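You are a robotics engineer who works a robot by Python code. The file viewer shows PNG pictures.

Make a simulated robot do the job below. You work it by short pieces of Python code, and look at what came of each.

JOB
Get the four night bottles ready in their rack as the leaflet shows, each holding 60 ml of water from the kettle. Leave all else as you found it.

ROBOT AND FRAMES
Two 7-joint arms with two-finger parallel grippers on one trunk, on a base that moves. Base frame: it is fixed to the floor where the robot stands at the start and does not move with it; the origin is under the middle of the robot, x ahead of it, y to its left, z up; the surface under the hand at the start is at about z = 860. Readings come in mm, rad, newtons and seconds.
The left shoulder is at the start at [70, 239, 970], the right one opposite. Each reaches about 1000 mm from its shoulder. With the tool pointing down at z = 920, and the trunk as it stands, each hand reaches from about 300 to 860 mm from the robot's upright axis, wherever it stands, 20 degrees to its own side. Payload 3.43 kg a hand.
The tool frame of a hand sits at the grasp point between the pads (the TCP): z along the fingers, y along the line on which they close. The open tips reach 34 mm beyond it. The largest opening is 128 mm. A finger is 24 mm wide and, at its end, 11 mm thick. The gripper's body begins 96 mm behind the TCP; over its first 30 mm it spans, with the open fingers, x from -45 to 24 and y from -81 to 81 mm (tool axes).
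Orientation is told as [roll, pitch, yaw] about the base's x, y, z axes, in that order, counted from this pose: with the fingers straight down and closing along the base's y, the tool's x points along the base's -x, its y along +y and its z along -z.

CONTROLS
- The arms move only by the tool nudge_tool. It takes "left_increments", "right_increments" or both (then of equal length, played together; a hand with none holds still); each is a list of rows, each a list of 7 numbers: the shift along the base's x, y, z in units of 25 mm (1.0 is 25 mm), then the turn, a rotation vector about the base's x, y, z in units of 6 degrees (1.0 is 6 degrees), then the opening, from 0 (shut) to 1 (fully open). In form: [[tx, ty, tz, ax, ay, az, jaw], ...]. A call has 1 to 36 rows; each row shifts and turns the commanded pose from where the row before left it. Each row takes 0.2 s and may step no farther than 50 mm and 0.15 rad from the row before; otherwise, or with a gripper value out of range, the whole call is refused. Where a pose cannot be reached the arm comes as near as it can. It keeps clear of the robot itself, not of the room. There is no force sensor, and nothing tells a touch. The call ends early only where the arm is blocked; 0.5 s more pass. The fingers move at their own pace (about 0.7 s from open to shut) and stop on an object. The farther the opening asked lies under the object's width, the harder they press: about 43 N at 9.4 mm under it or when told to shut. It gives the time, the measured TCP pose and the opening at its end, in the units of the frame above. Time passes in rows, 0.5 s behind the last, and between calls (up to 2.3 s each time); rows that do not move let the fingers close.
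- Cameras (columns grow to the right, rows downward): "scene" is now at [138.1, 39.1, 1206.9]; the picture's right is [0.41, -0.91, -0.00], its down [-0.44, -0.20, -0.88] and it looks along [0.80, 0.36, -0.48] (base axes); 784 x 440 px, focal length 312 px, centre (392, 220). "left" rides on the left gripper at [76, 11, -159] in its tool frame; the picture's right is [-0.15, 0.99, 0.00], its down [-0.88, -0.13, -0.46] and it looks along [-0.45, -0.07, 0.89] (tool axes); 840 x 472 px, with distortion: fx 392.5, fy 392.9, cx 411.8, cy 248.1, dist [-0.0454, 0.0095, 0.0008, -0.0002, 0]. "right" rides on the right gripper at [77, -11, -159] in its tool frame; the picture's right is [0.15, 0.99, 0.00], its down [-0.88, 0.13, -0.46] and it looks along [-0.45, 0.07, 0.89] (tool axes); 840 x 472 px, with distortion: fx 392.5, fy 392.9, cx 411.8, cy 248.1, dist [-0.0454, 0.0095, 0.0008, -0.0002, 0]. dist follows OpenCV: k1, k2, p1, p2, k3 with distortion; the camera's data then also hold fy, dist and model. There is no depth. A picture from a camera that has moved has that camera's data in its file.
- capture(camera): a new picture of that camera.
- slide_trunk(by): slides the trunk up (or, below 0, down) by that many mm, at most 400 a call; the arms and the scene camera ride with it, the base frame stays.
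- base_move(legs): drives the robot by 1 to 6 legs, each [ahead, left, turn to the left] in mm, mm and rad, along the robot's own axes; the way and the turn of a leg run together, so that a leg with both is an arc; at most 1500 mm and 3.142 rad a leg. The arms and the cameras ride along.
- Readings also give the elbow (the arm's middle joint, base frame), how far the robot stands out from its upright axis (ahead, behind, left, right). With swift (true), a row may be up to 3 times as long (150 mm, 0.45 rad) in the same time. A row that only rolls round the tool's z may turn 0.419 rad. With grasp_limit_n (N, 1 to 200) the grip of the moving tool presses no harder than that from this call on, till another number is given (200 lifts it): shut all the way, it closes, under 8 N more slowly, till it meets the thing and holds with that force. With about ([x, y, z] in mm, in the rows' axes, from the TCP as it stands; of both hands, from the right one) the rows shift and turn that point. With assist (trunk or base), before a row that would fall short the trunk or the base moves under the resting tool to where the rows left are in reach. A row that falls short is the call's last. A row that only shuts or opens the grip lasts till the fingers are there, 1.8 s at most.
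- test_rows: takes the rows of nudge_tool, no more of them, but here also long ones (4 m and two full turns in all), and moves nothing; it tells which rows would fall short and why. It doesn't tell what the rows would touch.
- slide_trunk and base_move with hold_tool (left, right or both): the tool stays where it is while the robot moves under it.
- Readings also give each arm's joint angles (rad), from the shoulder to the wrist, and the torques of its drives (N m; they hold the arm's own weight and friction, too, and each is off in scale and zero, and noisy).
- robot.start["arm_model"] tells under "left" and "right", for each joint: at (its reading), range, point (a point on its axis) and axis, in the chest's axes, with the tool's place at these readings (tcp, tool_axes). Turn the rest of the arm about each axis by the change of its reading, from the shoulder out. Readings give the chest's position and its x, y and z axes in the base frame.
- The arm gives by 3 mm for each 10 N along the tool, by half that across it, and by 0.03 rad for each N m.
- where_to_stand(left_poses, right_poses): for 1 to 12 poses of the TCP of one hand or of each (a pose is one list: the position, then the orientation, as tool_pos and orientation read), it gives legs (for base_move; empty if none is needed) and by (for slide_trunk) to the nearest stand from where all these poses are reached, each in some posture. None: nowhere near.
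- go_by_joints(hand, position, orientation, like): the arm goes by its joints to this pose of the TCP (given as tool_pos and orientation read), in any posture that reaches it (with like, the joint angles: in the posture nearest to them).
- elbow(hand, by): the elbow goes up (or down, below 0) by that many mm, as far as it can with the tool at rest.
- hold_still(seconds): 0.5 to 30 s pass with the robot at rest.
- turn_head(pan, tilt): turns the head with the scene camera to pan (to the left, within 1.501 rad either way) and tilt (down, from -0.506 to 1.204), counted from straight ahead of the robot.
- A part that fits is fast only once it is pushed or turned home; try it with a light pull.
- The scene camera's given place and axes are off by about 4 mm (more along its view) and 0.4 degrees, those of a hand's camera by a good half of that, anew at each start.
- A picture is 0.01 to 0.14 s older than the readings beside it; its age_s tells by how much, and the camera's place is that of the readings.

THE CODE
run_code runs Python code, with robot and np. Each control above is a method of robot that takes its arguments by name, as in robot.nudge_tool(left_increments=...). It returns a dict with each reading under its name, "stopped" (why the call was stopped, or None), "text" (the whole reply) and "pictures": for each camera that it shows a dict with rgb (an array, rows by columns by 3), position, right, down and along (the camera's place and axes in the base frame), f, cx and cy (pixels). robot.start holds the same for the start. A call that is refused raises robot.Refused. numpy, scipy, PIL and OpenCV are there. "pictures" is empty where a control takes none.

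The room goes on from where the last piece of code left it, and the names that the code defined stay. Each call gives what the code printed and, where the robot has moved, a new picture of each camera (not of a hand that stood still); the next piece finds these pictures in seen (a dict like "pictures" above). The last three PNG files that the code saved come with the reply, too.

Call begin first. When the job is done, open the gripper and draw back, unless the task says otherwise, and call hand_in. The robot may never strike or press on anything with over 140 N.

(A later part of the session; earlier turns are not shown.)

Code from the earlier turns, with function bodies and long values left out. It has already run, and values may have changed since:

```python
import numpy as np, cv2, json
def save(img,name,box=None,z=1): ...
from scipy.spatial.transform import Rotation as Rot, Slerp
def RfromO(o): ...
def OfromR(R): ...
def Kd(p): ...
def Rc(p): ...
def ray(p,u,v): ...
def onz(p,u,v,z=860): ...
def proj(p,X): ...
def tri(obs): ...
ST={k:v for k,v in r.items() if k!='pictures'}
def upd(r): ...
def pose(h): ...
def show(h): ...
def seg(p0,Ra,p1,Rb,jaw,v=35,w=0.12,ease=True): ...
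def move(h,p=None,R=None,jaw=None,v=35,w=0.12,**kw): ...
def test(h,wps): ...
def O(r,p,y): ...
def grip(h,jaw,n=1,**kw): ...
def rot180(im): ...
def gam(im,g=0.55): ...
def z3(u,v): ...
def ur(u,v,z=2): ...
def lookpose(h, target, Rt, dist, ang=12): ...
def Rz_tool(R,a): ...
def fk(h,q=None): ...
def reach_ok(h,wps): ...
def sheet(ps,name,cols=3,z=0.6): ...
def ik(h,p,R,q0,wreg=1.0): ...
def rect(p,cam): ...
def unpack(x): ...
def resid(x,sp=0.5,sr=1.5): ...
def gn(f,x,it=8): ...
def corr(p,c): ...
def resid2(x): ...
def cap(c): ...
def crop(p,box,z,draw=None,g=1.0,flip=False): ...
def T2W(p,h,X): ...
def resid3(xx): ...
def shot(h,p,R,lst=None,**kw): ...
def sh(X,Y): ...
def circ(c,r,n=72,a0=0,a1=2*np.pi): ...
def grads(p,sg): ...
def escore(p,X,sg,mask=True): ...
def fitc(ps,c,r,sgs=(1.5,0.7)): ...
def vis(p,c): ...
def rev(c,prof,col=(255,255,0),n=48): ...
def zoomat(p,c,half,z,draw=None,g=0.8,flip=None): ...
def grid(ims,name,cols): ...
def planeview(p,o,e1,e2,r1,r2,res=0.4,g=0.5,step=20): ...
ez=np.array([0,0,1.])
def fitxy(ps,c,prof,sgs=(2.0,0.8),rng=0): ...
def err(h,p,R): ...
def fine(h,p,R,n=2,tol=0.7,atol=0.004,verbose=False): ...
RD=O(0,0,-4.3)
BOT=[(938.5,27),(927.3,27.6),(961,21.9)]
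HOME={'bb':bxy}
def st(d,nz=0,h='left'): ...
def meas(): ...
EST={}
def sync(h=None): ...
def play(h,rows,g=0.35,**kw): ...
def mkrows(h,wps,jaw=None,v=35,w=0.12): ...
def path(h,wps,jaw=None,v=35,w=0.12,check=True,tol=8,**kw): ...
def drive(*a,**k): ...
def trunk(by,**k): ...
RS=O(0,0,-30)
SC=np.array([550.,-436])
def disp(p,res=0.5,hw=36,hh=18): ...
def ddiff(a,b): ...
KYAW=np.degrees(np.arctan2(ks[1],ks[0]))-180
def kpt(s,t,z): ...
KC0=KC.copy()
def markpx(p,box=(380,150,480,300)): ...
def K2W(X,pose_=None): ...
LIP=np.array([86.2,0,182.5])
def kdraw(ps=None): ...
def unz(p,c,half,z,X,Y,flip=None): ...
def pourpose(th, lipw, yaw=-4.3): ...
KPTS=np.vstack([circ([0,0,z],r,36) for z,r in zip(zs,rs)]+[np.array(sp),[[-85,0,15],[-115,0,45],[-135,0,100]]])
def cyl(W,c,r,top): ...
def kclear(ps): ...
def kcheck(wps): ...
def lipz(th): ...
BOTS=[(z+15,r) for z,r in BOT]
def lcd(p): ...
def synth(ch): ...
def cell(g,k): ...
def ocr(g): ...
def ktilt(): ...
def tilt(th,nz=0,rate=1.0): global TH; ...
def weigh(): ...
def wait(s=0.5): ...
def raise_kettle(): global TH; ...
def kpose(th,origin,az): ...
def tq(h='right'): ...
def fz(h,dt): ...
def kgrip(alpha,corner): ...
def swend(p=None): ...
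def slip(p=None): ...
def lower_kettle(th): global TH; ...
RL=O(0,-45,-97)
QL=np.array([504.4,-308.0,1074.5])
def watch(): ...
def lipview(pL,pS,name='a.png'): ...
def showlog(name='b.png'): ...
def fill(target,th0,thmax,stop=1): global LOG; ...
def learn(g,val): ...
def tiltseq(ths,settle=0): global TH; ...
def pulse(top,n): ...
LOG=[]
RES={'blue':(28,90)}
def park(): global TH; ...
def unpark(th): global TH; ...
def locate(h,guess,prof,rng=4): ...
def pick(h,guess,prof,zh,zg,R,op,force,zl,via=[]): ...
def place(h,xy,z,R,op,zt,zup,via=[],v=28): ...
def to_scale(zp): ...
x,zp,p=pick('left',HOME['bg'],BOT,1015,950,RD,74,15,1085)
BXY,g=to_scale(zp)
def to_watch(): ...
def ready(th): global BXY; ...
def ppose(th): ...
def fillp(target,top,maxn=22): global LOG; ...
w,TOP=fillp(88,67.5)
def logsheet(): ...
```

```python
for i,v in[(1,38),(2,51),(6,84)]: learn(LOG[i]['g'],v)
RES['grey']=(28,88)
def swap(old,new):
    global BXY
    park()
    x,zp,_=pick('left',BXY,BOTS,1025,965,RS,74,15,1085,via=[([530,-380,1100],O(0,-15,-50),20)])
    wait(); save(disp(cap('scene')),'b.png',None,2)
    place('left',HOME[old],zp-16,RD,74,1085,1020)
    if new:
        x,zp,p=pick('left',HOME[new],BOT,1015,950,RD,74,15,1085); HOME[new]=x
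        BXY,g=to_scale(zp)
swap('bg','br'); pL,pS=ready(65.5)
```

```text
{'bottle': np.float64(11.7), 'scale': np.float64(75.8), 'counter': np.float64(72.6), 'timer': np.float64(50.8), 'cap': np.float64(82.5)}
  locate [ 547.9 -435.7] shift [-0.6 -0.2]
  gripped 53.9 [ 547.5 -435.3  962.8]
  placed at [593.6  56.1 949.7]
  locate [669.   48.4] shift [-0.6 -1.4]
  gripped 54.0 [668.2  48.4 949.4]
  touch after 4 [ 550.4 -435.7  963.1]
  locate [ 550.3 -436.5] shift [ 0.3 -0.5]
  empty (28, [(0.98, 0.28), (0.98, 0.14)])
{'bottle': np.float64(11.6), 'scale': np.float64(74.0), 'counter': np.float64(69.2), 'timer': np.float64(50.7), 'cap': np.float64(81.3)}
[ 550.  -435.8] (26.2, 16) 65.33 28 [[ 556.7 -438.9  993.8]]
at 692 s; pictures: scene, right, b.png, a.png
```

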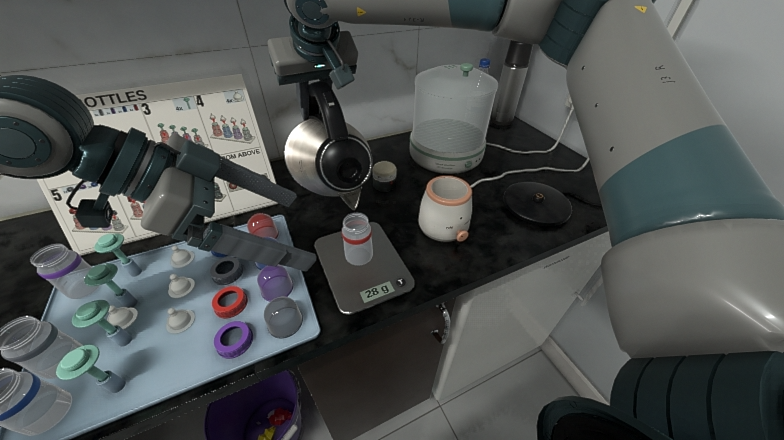

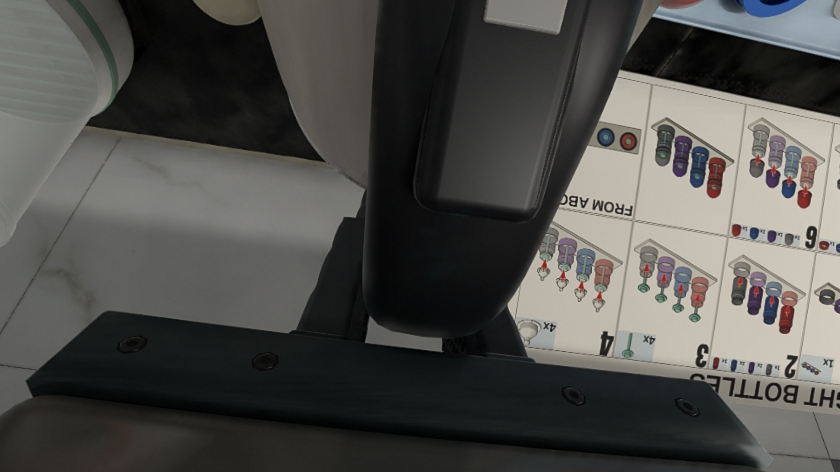

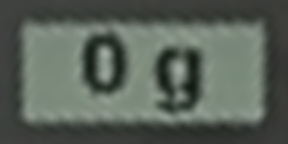

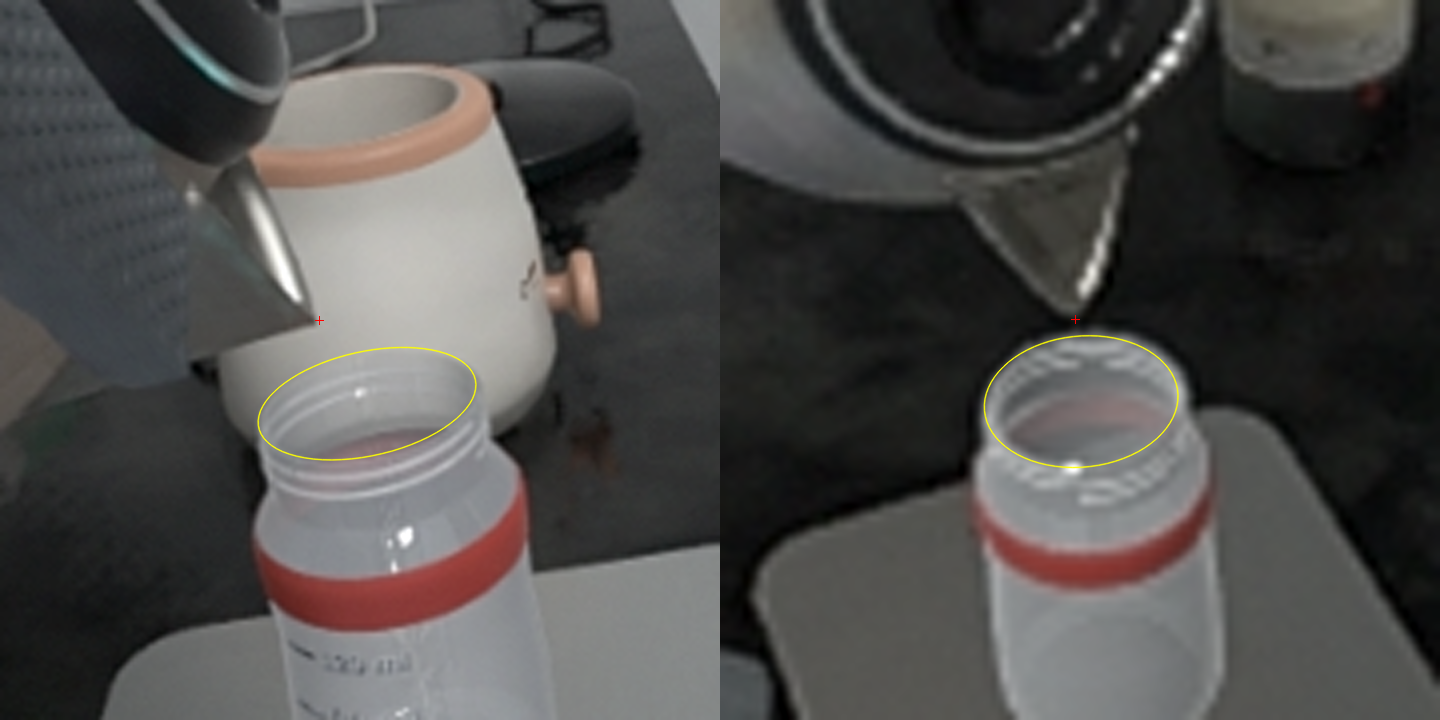

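```python
w,TOP=fillp(88,TOP+0.3); print(w,TOP,slip()); logsheet()
```

```text
pulse 69.63 3 -> 35 [(0.99, 0.17), (0.99, 0.15)]
pulse 70.18 3 -> 45 [(0.99, 0.46), (0.98, 0.16)]
pulse 70.73 3 -> 57 [(0.97, 0.15), (0.99, 0.37)]
pulse 71.13 2 -> 68 [(0.97, 0.07), (0.99, 0.14)]
pulse 71.38 1 -> 72 [(0.98, 0.33), (0.98, 0.25)]
pulse 71.63 1 -> 79 [(0.98, 0.33), (0.97, 0.17)]
pulse 71.73 1 -> 85 [(0.99, 0.13), (0.99, 0.15)]
pulse 71.63 0 -> 87 [(0.99, 0.13), (0.98, 0.35)]
87 71.63 (26.7, 18)
at 719 s; pictures: scene, right, b.png, a.png
```

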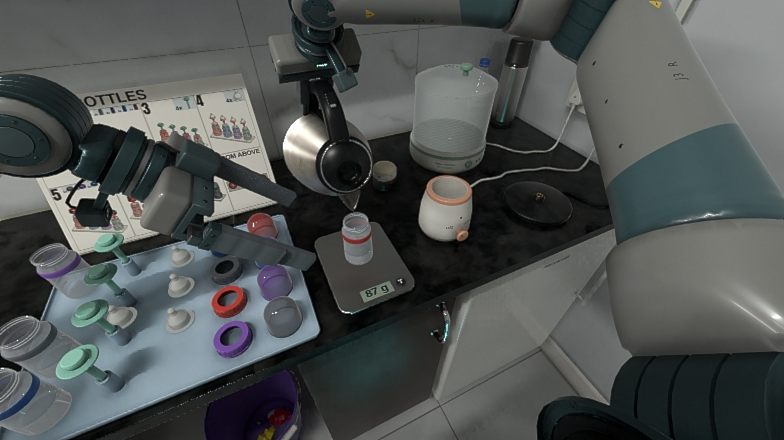

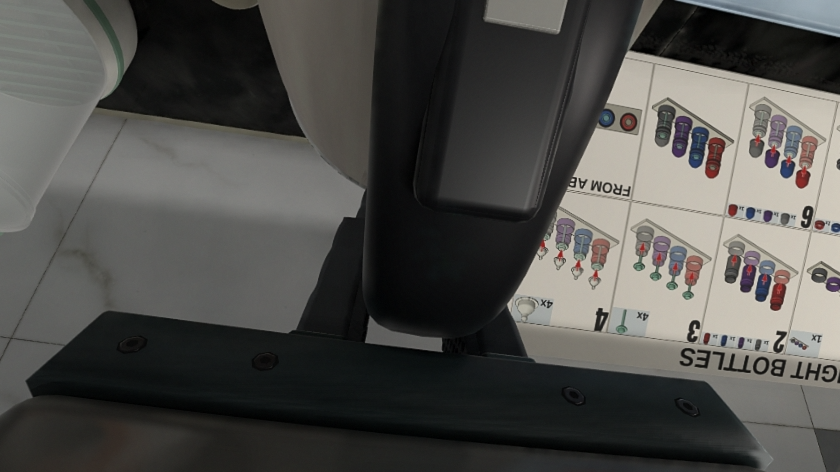

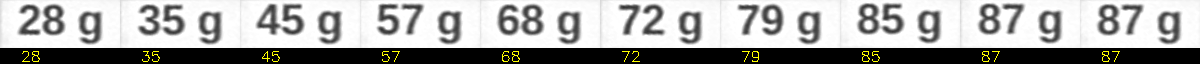

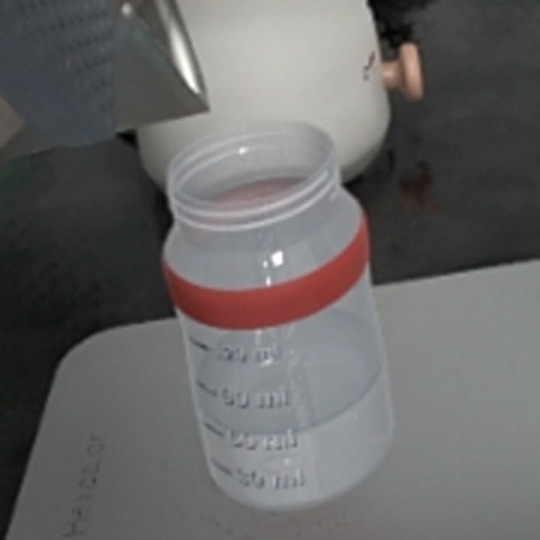

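```python
RES['red']=(28,87)
swap('br','bp'); pL,pS=ready(67.5)
```

```text
{'bottle': np.float64(11.9), 'scale': np.float64(80.9), 'counter': np.float64(78.6), 'timer': np.float64(50.8), 'cap': np.float64(86.4)}
  locate [ 550.5 -435.6] shift [0.5 0.1]
  gripped 54.2 [ 551.2 -435.3  965.4]
  placed at [669.4  50.3 951.5]
  locate [746.9  42.1] shift [ 1.  -1.7]
  gripped 53.9 [747.6  40.7 950.6]
  touch after 4 [ 551.3 -437.2  965.7]
  locate [ 548.7 -436.1] shift [-1.3 -0.1]
  empty (28, [(0.98, 0.27), (0.98, 0.14)])
{'bottle': np.float64(11.8), 'scale': np.float64(77.2), 'counter': np.float64(74.4), 'timer': np.float64(50.6), 'cap': np.float64(84.1)}
[ 548.5 -436. ] (26.1, 19) 67.57 28 [[ 557.7 -437.9  992.9]]
at 792 s; pictures: scene, right, b.png, a.png
```

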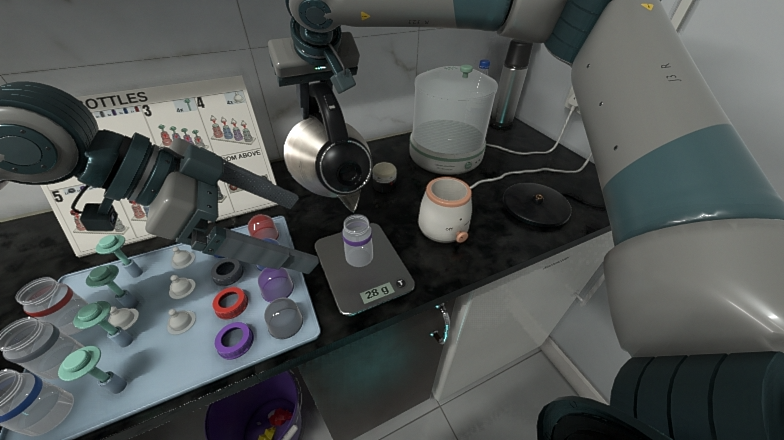

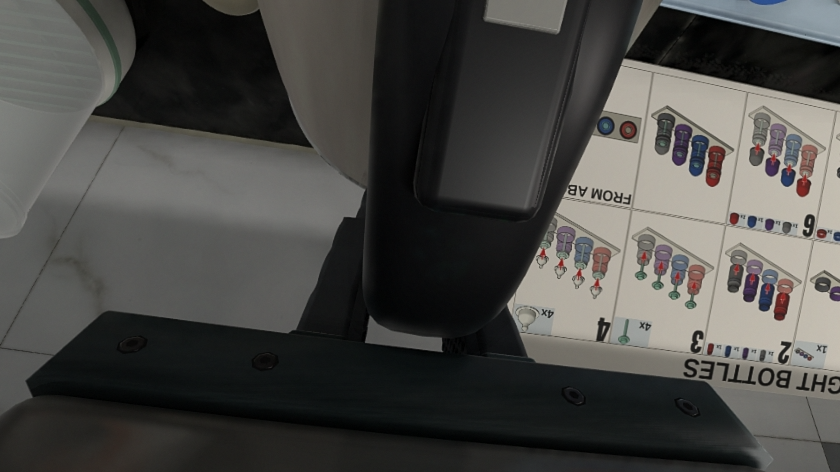

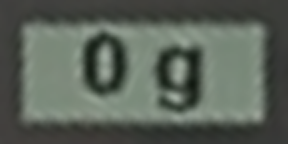

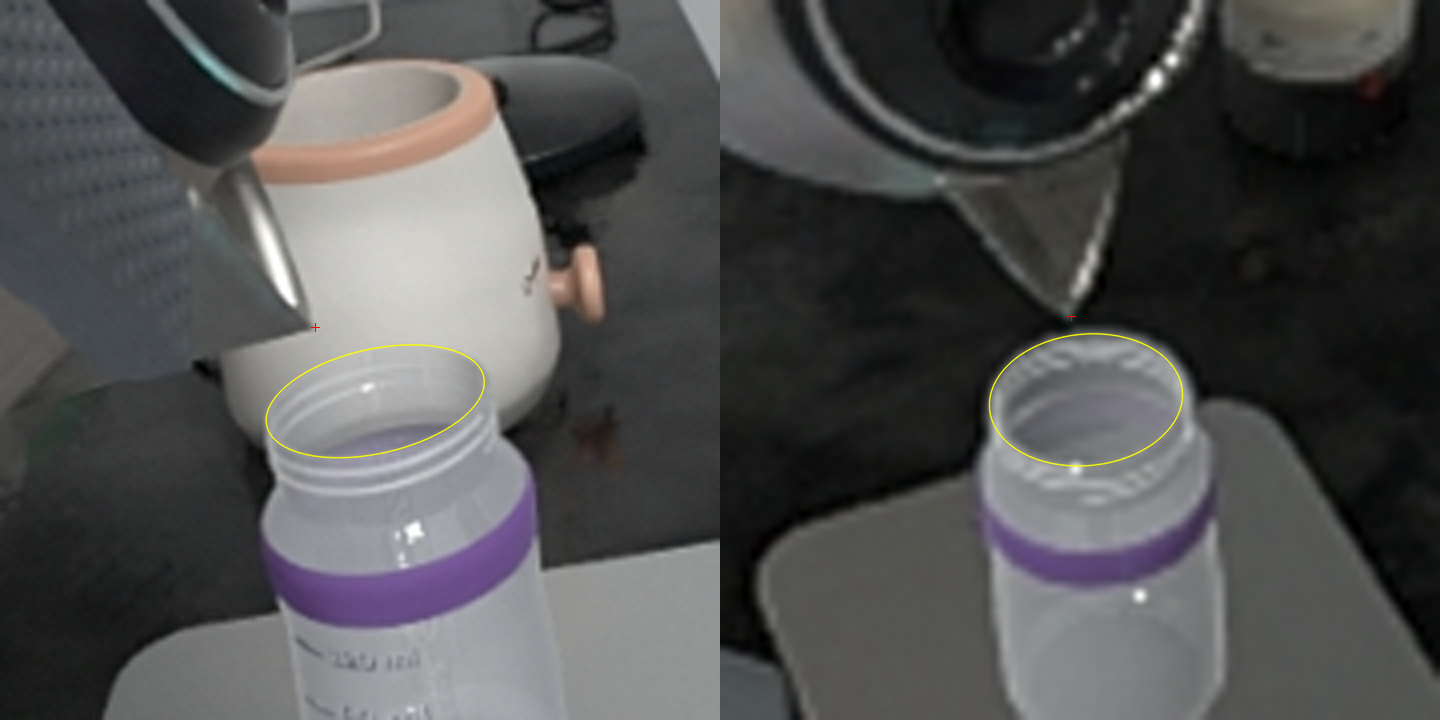

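```python
w,TOP=fillp(88,TOP+0.3); print(w,TOP,slip()); logsheet()
```

```text
pulse 71.93 3 -> 35 [(0.96, 0.15), (0.97, 0.13)]
pulse 72.48 3 -> 46 [(0.98, 0.48), (0.99, 0.08)]
pulse 73.03 3 -> 58 [(0.97, 0.14), (0.98, 0.13)]
pulse 73.43 2 -> 67 [(0.99, 0.08), (0.98, 0.34)]
pulse 73.83 2 -> 75 [(0.98, 0.35), (0.99, 0.17)]
pulse 74.08 1 -> 83 [(0.97, 0.14), (0.97, 0.17)]
pulse 73.98 0 -> 83 [(0.98, 0.14), (0.97, 0.17)]
pulse 74.06 0 -> 86 [(0.97, 0.14), (0.99, 0.08)]
pulse 74.06 0 -> 86 [(0.97, 0.14), (0.99, 0.08)]
pulse 74.14 0 -> 88 [(0.98, 0.14), (0.98, 0.13)]
88 74.14 (27.1, 18)
at 825 s; pictures: scene, right, b.png, a.png
```

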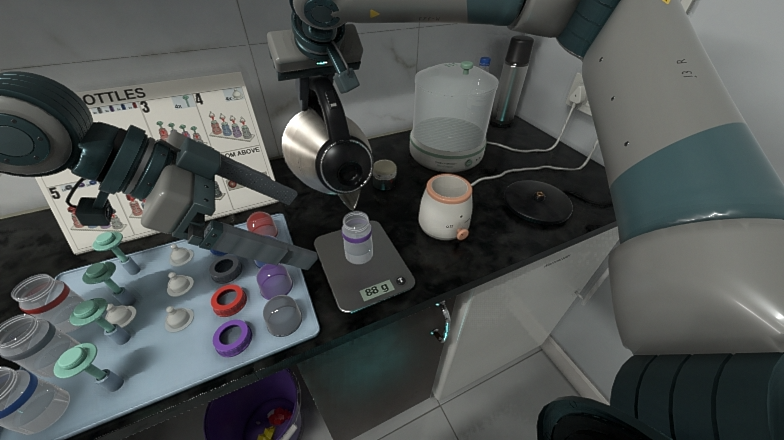

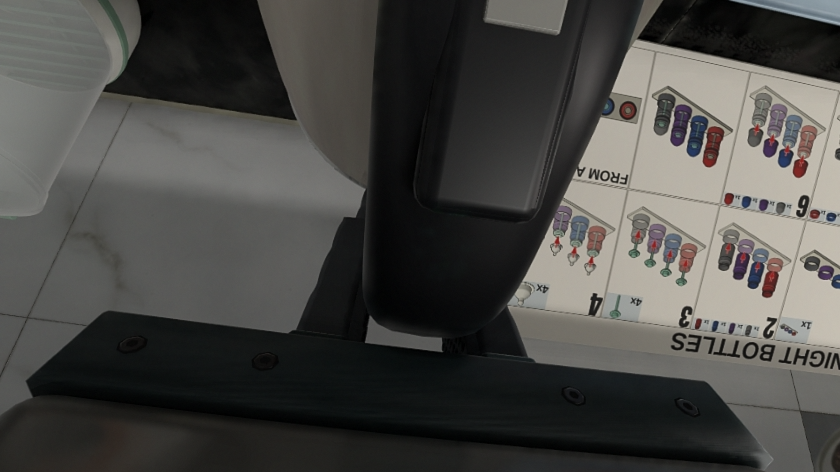

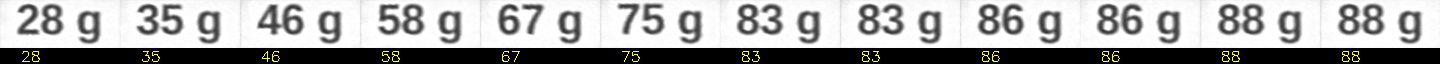

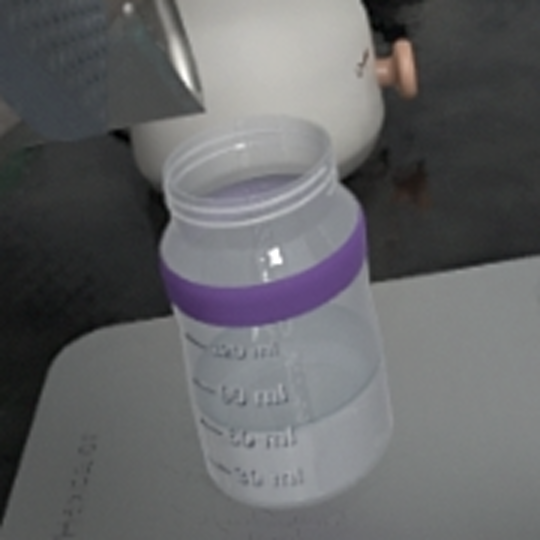

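```python
RES['purple']=(28,88)
swap('bp',None)
path('left',[([*HOME['bp'],1090],RD,20),([520,200,1140],O(0,-15,-10))])
path('right',[(*pourpose(34,[520,-450,1165]),12),(*kpose(30,[600,-430,1055],175.7),12)],w=0.04); print(K2W(KPTS).min(0),slip(),pose('right')[0]-236*pose('right')[1][:,2])
drive(55,130); print(slip()); upd(robot.turn_head(pan=0.15,tilt=0.75))
KM=np.array([595,235,860.])
path('right',[(*kpose(22,[620,120,1050],115),12),(*kpose(12,[600,210,1035],60),10),(*kpose(0,KM+[0,0,130],50),10),(*kpose(0,KM+[0,0,14],50),10)],w=0.06); show('right'); print(slip())
pS=cap('scene'); cc=K2W([0,0,100])[0]
save(zoomat(pS,cc,100,4,kdraw(),0.7),'a.png'); print(K2W(circ([0,0,0],72,8))[:,2])
```

```text
{'bottle': np.float64(12.1), 'scale': np.float64(84.9), 'counter': np.float64(85.0), 'timer': np.float64(50.8), 'cap': np.float64(90.1)}
  locate [ 549.  -436.5] shift [ 0.5 -0.5]
  gripped 53.8 [ 548.3 -439.5  963.4]
  placed at [745.9  44.2 949.9]
[ 432.8 -509.  1018.9] (22.8, 24) [ 669.2 -431.7 1393.6]
base [60.0, 128.0, -0.077] 52]
(22.0, 28)
right [525.7 151.3 929. ] [  -0.1   31.5 -130.2] w 25.5 q [1.998, 0.25, -2.119, 2.328, -2.218, 0.787, 1.454] el [497.3, -221.0, 1317.5] t 880.9
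(22.1, 23)
[872.1 872.2 872.5 872.7 872.7 872.5 872.3 872.1 872.1]
at 881 s; pictures: scene, right, left, b.png, a.png
```

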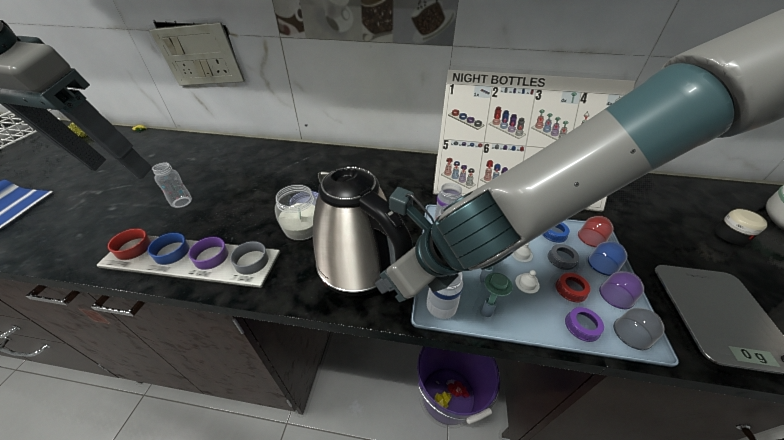

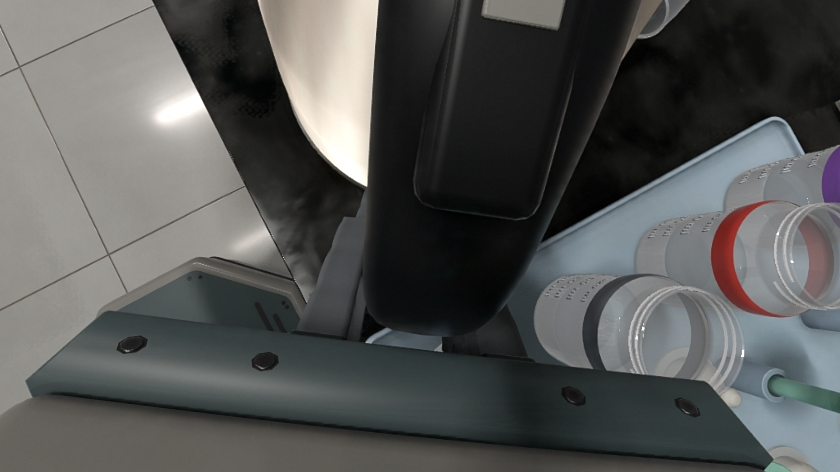

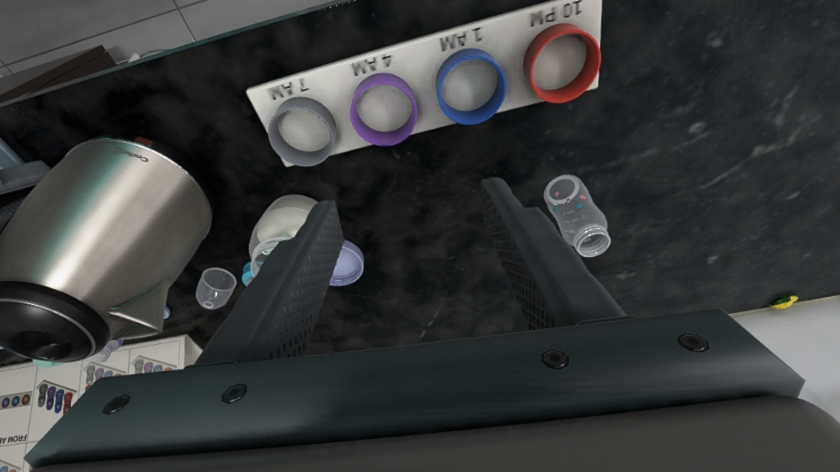

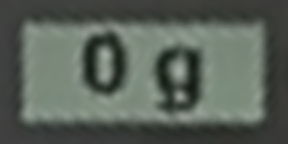

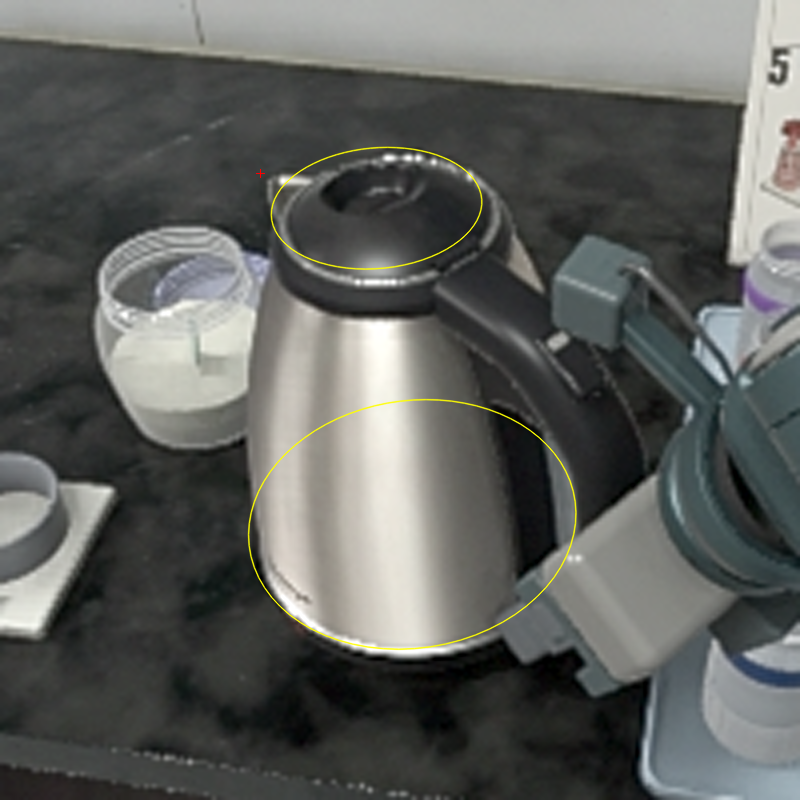

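```python
KM=np.array([603,248,860.])
path('right',[(*kpose(0,KM+[0,0,13],50),5)])
def setdown(lim=-10,n=12):
    play('right',[[0,0,-1/25,0,0,0,0]]*2+[[0]*7],g=0); t0=tq()
    for i in range(n):
        play('right',[[0,0,-0.75/25,0,0,0,0]]*2+[[0]*7],g=0); f=fz('right',tq()-t0); print(EST['right'][0][2].round(1),pose('right')[0],round(f,1))
        if f<lim: break
setdown()
play('right',[[0,0,0,0,0,0,w/128] for w in(16,19,22,25,28,32,38,46,46)],g=0); wait(1); sync('right'); show('right')
HOLDK=False
p,R=EST['right']; path('right',[(p-80*R[:,2],R,10)]); grip('right',60/128); wait(); KR=cap('right'); KL=cap('left')
x_=fitxy([KL,KR],KM-[2,3,0],[(1069,41.1),(884.4,80.2)],rng=6); print(x_); KC=np.array([*x_,860])
save(crop(KR,(250,0,650,380),2,[(circ(KC+[0,0,209],41),(255,255,0)),(circ(KC+[0,0,24.4],80.2),(255,255,0))],0.5),'a.png')
```

```text
925.8 [537.4 166.6 927. ] -0.0
924.3 [536.6 167.  924.6] -0.2
922.8 [537.2 164.7 923.4] -0.3
921.3 [537.3 166.7 920.6] -0.4
919.8 [538.4 166.  921.7] 0.2
918.3 [537.9 165.7 918.3] -2.4
916.8 [537.7 165.8 918. ] -8.5
915.3 [537.6 165.6 917.9] -12.7
right [537.1 167.1 915.3] [  -0.1   31.7 -130.2] w 46.1 q [1.951, 0.215, -2.114, 2.269, -2.234, 0.794, 1.443] el [507.7, -208.5, 1301.5] t 894.3
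[605.4 244.5]
at 898 s; pictures: scene, right, a.png
```

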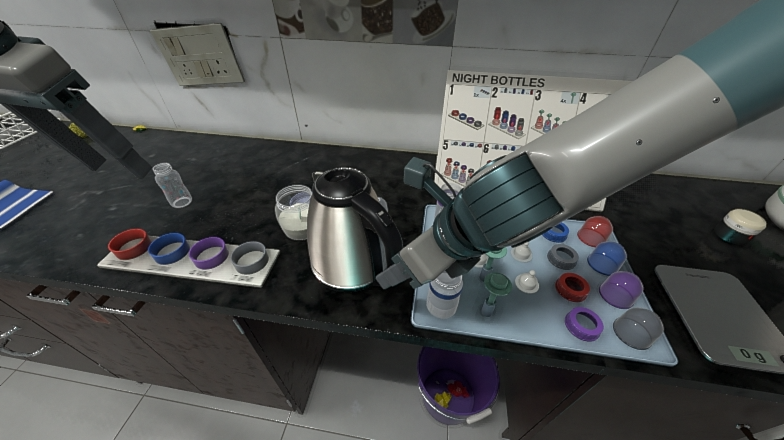

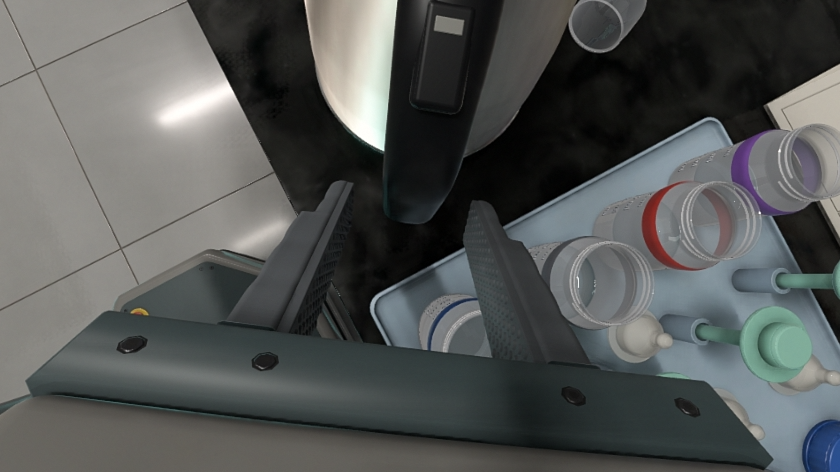

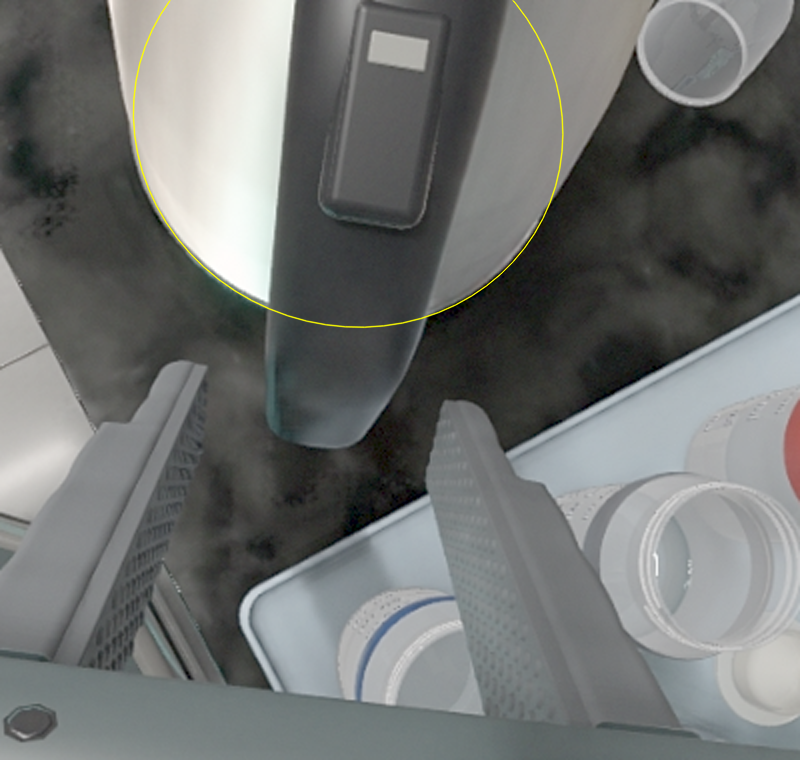

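```python
m=onz(KR,449.5,24.5,1058.9); az=np.degrees(np.arctan2(*(KC-m)[1::-1])); print(m,np.linalg.norm((m-KC)[:2]),az)
a_=np.radians(az); ks=np.array([np.cos(a_),np.sin(a_),0]); kn=np.cross(ez,ks)
PG4,RK4=kgrip(20,(-78,91)); tz=RK4[:,2]; print(np.dot(PG4-KC,ks),PG4[2]-860)
path('right',[(PG4-55*tz,RK4,10),(PG4-10*tz,RK4,10),(PG4,RK4,4)],w=0.05); show('right')
grip('right',40/128,2); grip('right',0,3); t0=tq(); g0_=cap('right')
def slip1(p=None):
    g=(p or cap('right'))['rgb'].astype(np.float32).mean(2); g=np.minimum(g,110)
    T=np.zeros((27,44),np.float32); T[6:21,6:38]=1
    c=cv2.matchTemplate(g[170:300,395:465],T,cv2.TM_CCOEFF_NORMED); _,mx,_,(a,b)=cv2.minMaxLoc(c); return (395+a+21.5,170+b+13,round(mx,2))
print(slip1(g0_))
for i in range(5):
    play('right',[[0,0,1.6/25,0,0,0,0]]*5+[[0]*7],g=0); print(pose('right')[0],tq()-t0,ST['right_grip_width'],slip1())
KL=cap('left'); KS=cap('scene')
```

```text
[ 543.5  174.6 1058.9] 93.40456126409306 48.46827244756124
-100.90499632250368 118.8453073868128
right [538.1 168.5 978.3] [   0.2   19.9 -131.2] w 60.0 q [2.227, 0.115, -2.14, 2.14, -1.555, 0.665, 1.047] el [458.3, -162.5, 1408.4] t 901.5
(427.5, 247, 0.89)
[538.4 169.1 984.3] [ 5.3  0.7  2.7 -0.4 -0.3 -0.1  0.1] 28.0 (427.5, 244, 0.89)
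[539.1 169.1 991.6] [ 5.8  1.4  3.1 -0.8 -0.1 -0.2  0.1] 28.0 (428.5, 239, 0.88)
[538.1 169.4 998.4] [ 8.   1.6  5.4 -2.5 -0.7 -0.8 -0.1] 28.0 (428.5, 237, 0.89)
[ 537.9  168.2 1010.8] [ 7.6  3.6  5.1 -2.8 -0.8 -0.9  0. ] 28.0 (428.5, 237, 0.89)
[ 538.5  167.6 1018.2] [ 8.9  3.1  5.9 -2.8 -0.8 -0.9  0.1] 28.0 (428.5, 237, 0.89)
at 911 s; pictures: scene, right
```

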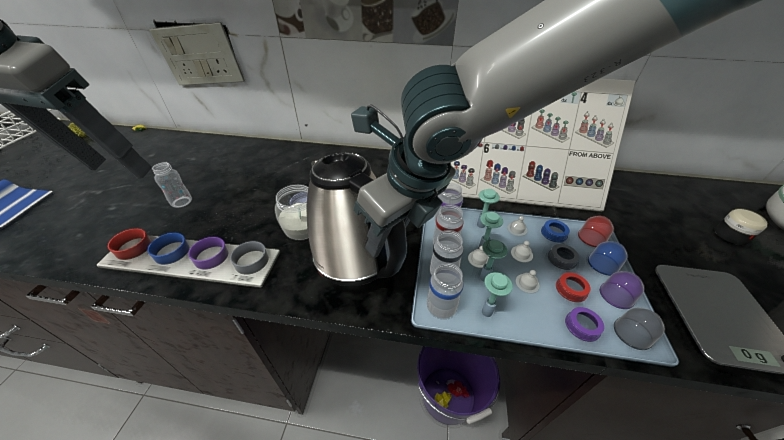

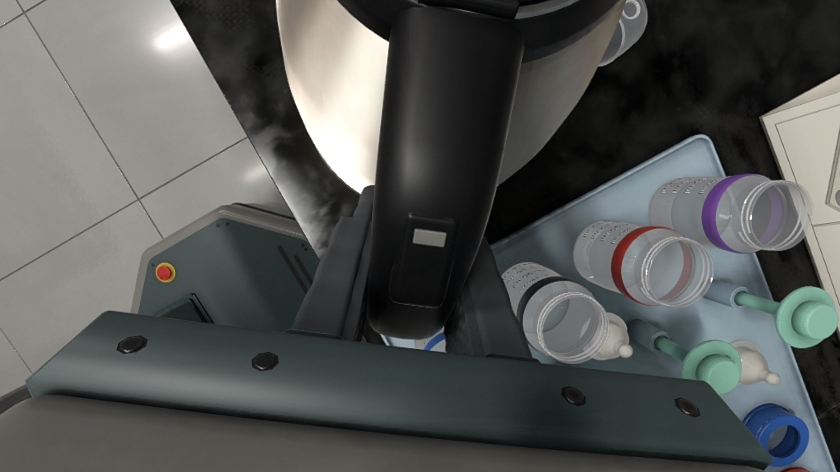

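```python
Rk_w=np.c_[ks,kn,ez]; R_tk0=RK4.T@Rk_w; t_tk0=RK4.T@(KC-PG4)
piv=np.array([-118,0,160.]); Rp=Rot.from_euler('y',4.6,degrees=True).as_matrix()
R_tk=R_tk0@Rp; t_tk=t_tk0+R_tk0@(piv-Rp@piv); HOLDK=True; sync('right')
path('right',[(*kpose(4,[*KC[:2],1010],az),14),(*kpose(4,[640,120,1020],78.6),14)],w=0.06); print(slip1(),K2W(KPTS).min(0))
drive(118,290); upd(robot.turn_head(pan=-0.05,tilt=0.45))
path('right',[(*kpose(2,[885,245,1000],78.6),14),(*kpose(0,KC0+[0,0,110],78.6),8),(*kpose(0,KC0+[0,0,55],78.6),10)],w=0.05); show('right'); print(slip1())
pS=cap('scene'); cc=K2W([0,0,100])[0]
save(zoomat(pS,cc,90,5,kdraw(),0.7),'a.png')
```

```text
(428.5, 237, 0.88) [ 560.3   -5.3 1015.1]
base [115.1, 286.9, -0.075] 2]
right [ 869.6  142.5 1034.6] [  -0.1   24.4 -101.7] w 28.0 q [1.831, 0.412, -1.796, 1.127, -1.007, 1.257, -0.798] el [550.7, -121.6, 1246.6] t 927.0
(428.5, 237, 0.88)
at 927 s; pictures: scene, right, left, a.png
```

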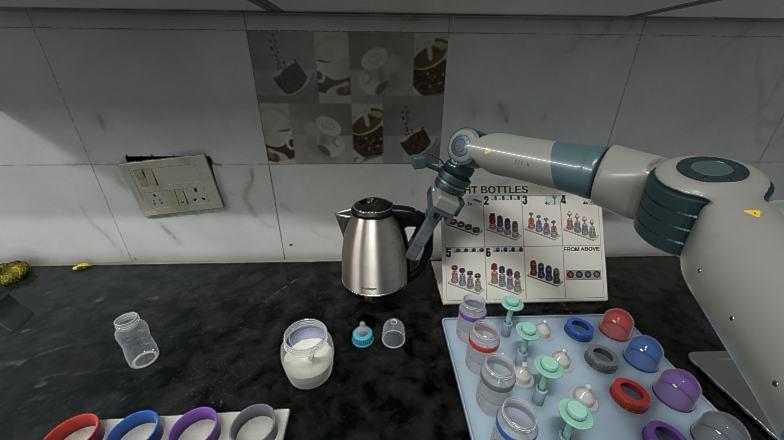

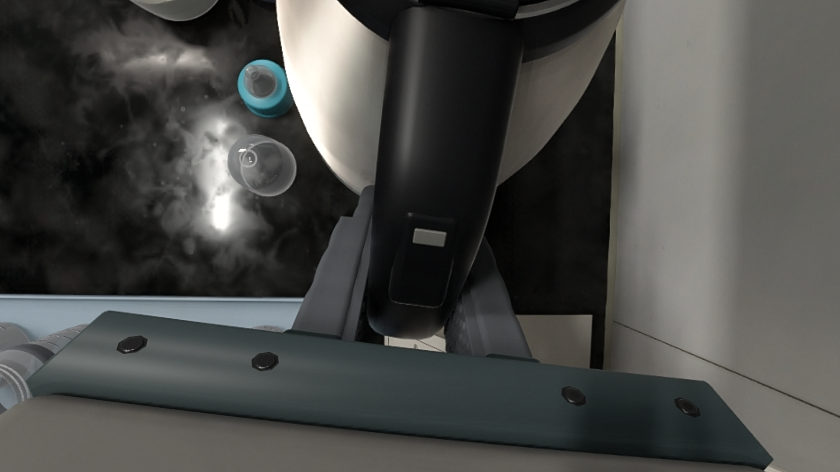

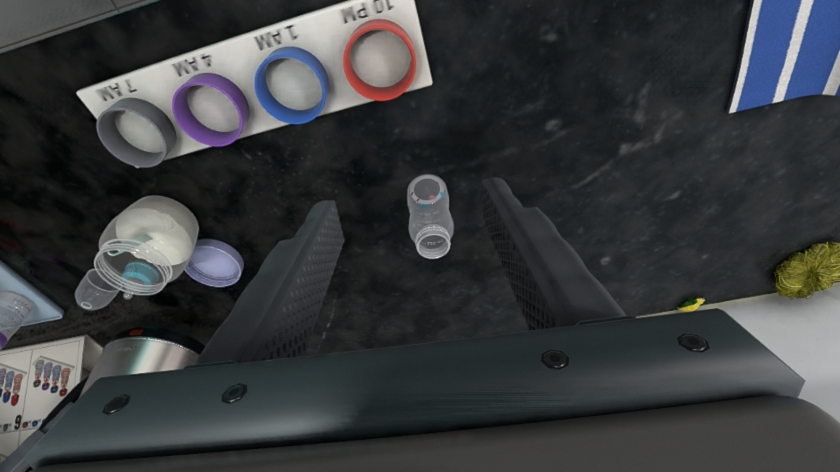

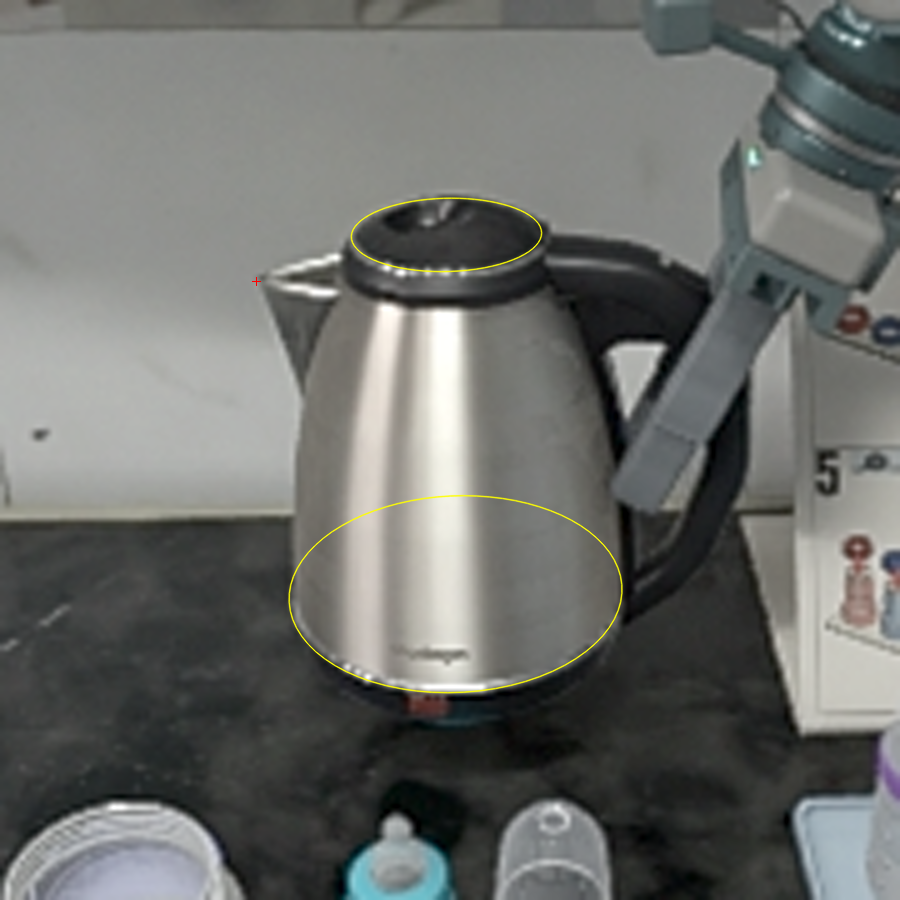

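```python
path('right',[(*kpose(0,KC0+[0,0,12],78.6),8)]); setdown(-10)
play('right',[[0,0,0,0,0,0,w/128] for w in(18,21,24,27,30,34,40,50,56,56)],g=0); wait(1); sync('right'); HOLDK=False
p,R=EST['right']; path('right',[(p-60*R[:,2]+[0,0,10],R,10),(p-60*R[:,2]+[0,0,100],O(0,10,KYAW),12),([700,60,1160],O(0,0,-60),20),([600,-20,1130],RD,25)],w=0.08); grip('right',1.0); wait()
pS=cap('scene'); KC=KC0; a_=np.radians(78.6); ks=np.array([np.cos(a_),np.sin(a_),0]); kn=np.cross(ez,ks)
dr=[(kpt(86.2,0,182.5)[None],(255,0,0)),(circ(KC+[0,0,209],41),(255,255,0)),(circ(KC+[0,0,24.4],80.2),(255,255,0))]
save(zoomat(pS,KC+[0,0,100],80,5,dr,0.7),'a.png'); show('right')
```

```text
988.2 [871.  142.4 988.7] -0.3
986.7 [870.6 142.2 987.6] 0.4
985.2 [870.9 142.5 984.4] 0.1
983.7 [870.7 141.1 982.5] 0.1
982.2 [870.5 141.  981.8] -0.6
980.7 [869.9 142.2 980.3] -0.3
979.2 [870.3 141.9 980.3] -4.5
977.7 [870.4 141.9 980.3] -9.5
976.2 [870.3 141.7 980.3] -15.8
right [ 600.6  -21.7 1129.9] [ 0.2  0.5 -4.2] w 128.3 q [2.114, 0.899, -1.67, 1.957, -1.127, 1.742, -2.058] el [398.5, -288.7, 1295.0] t 951.6
at 952 s; pictures: scene, right, a.png
```

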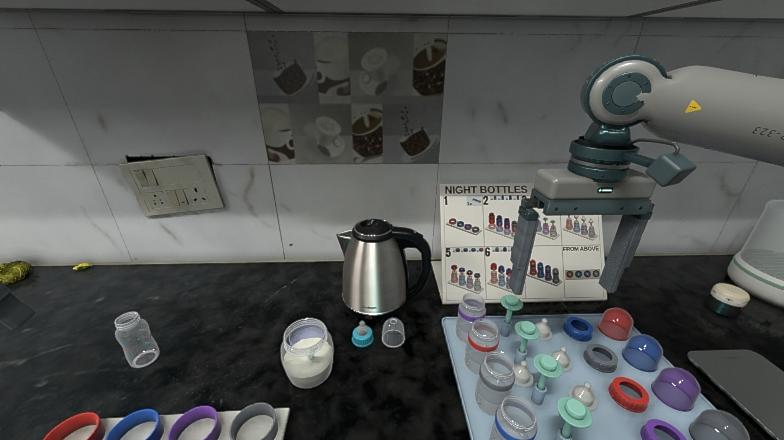

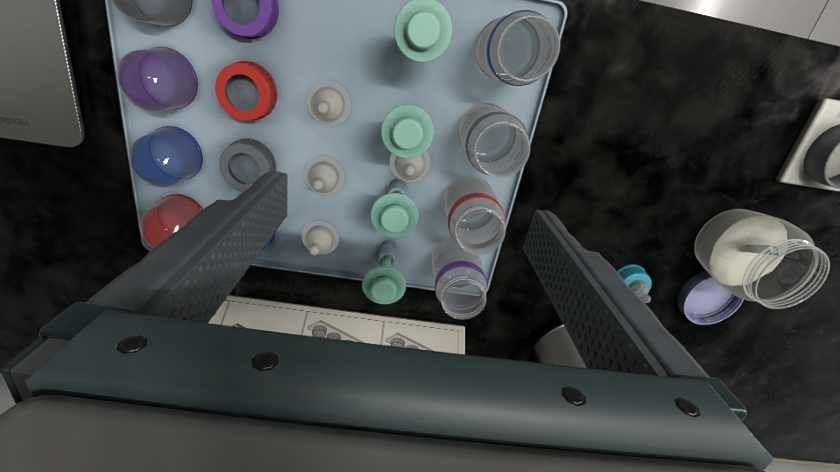

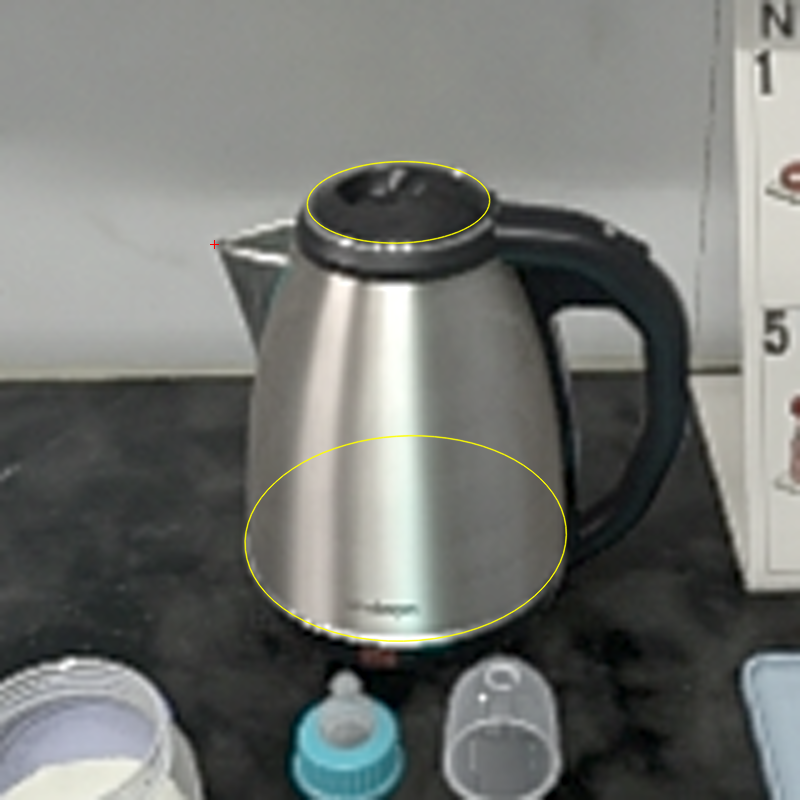

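```python
move('left',[560,800,1120],O(0,-10,-10))
drive(115,440); 
upd(robot.base_move(legs=[[0,0,0.17]])); sync(); print(ST['robot x, y, heading'],ST['text'].split('stands out')[1][:40]); show('left'); show('right')
upd(robot.turn_head(pan=0.0,tilt=0.75))
test('right',[([594,711,1090],RD),([594,711,950],RD),([594,711,1090],RD),([722,-283,1090],RD),([722,-283,910],RD),([746,43,950],RD),([490,-262,910],RD)])
RV_=[]
shot('left',[600,800,1050],O(0,-35,-60),RV_); show('left')
shot('right',[590,490,1020],RD,RV_); show('right')
shot('right',[560,600,1020],O(0,-20,20),RV_); show('right')
sheet([rot180(p['rgb']) for p in RV_],'a.png',2,1.0)
```

```text
base [115.1, 445.4, -0.067] 49]
[110.8, 441.6, 0.093] : [560.0, 299.0, 738.0, 627.0]
chest pos
left [ 466.3 1022.1 1120.8] [  0.  -10.3  -0.5] w 74.0 q [2.334, 1.545, -1.719, 2.012, 1.796, -1.944, 0.408] el [152.5, 1115.7, 1175.2] t 956.6
right [ 645.1  217.5 1129.3] [0.2 0.3 5.4] w 128.3 q [2.114, 0.899, -1.67, 1.957, -1.127, 1.742, -2.058] el [488.0, -77.2, 1294.9] t 956.6
right hand would fall short: row 4, 5, 6, 7 (row 4: joint 7 at its end (1 is at the shoulder); short by 94.0 mm and 0.0 rad; another posture of the arm reaches the last pose; with assist the robot looks for a place from which the rows are in reach)
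left [ 600.4  800.  1050.5] [  0.1 -34.9 -60.2] w 74.0 q [2.026, 1.306, -1.815, 2.1, 1.993, -1.112, -0.398] el [251.7, 1103.4, 1202.1] t 961.5
right [ 590.   488.5 1020.2] [ 0.1  0.1 -4.2] w 128.3 q [1.972, 0.302, -1.726, 1.974, -1.23, 1.396, -1.356] el [601.2, 151.0, 1304.0] t 964.5
right [ 559.9  600.5 1021. ] [  0.  -19.9  20.1] w 128.3 q [2.025, 0.042, -1.709, 2.042, -1.564, 1.319, -1.382] el [590.0, 263.7, 1330.5] t 966.9
at 967 s; pictures: scene, right, left, a.png
```

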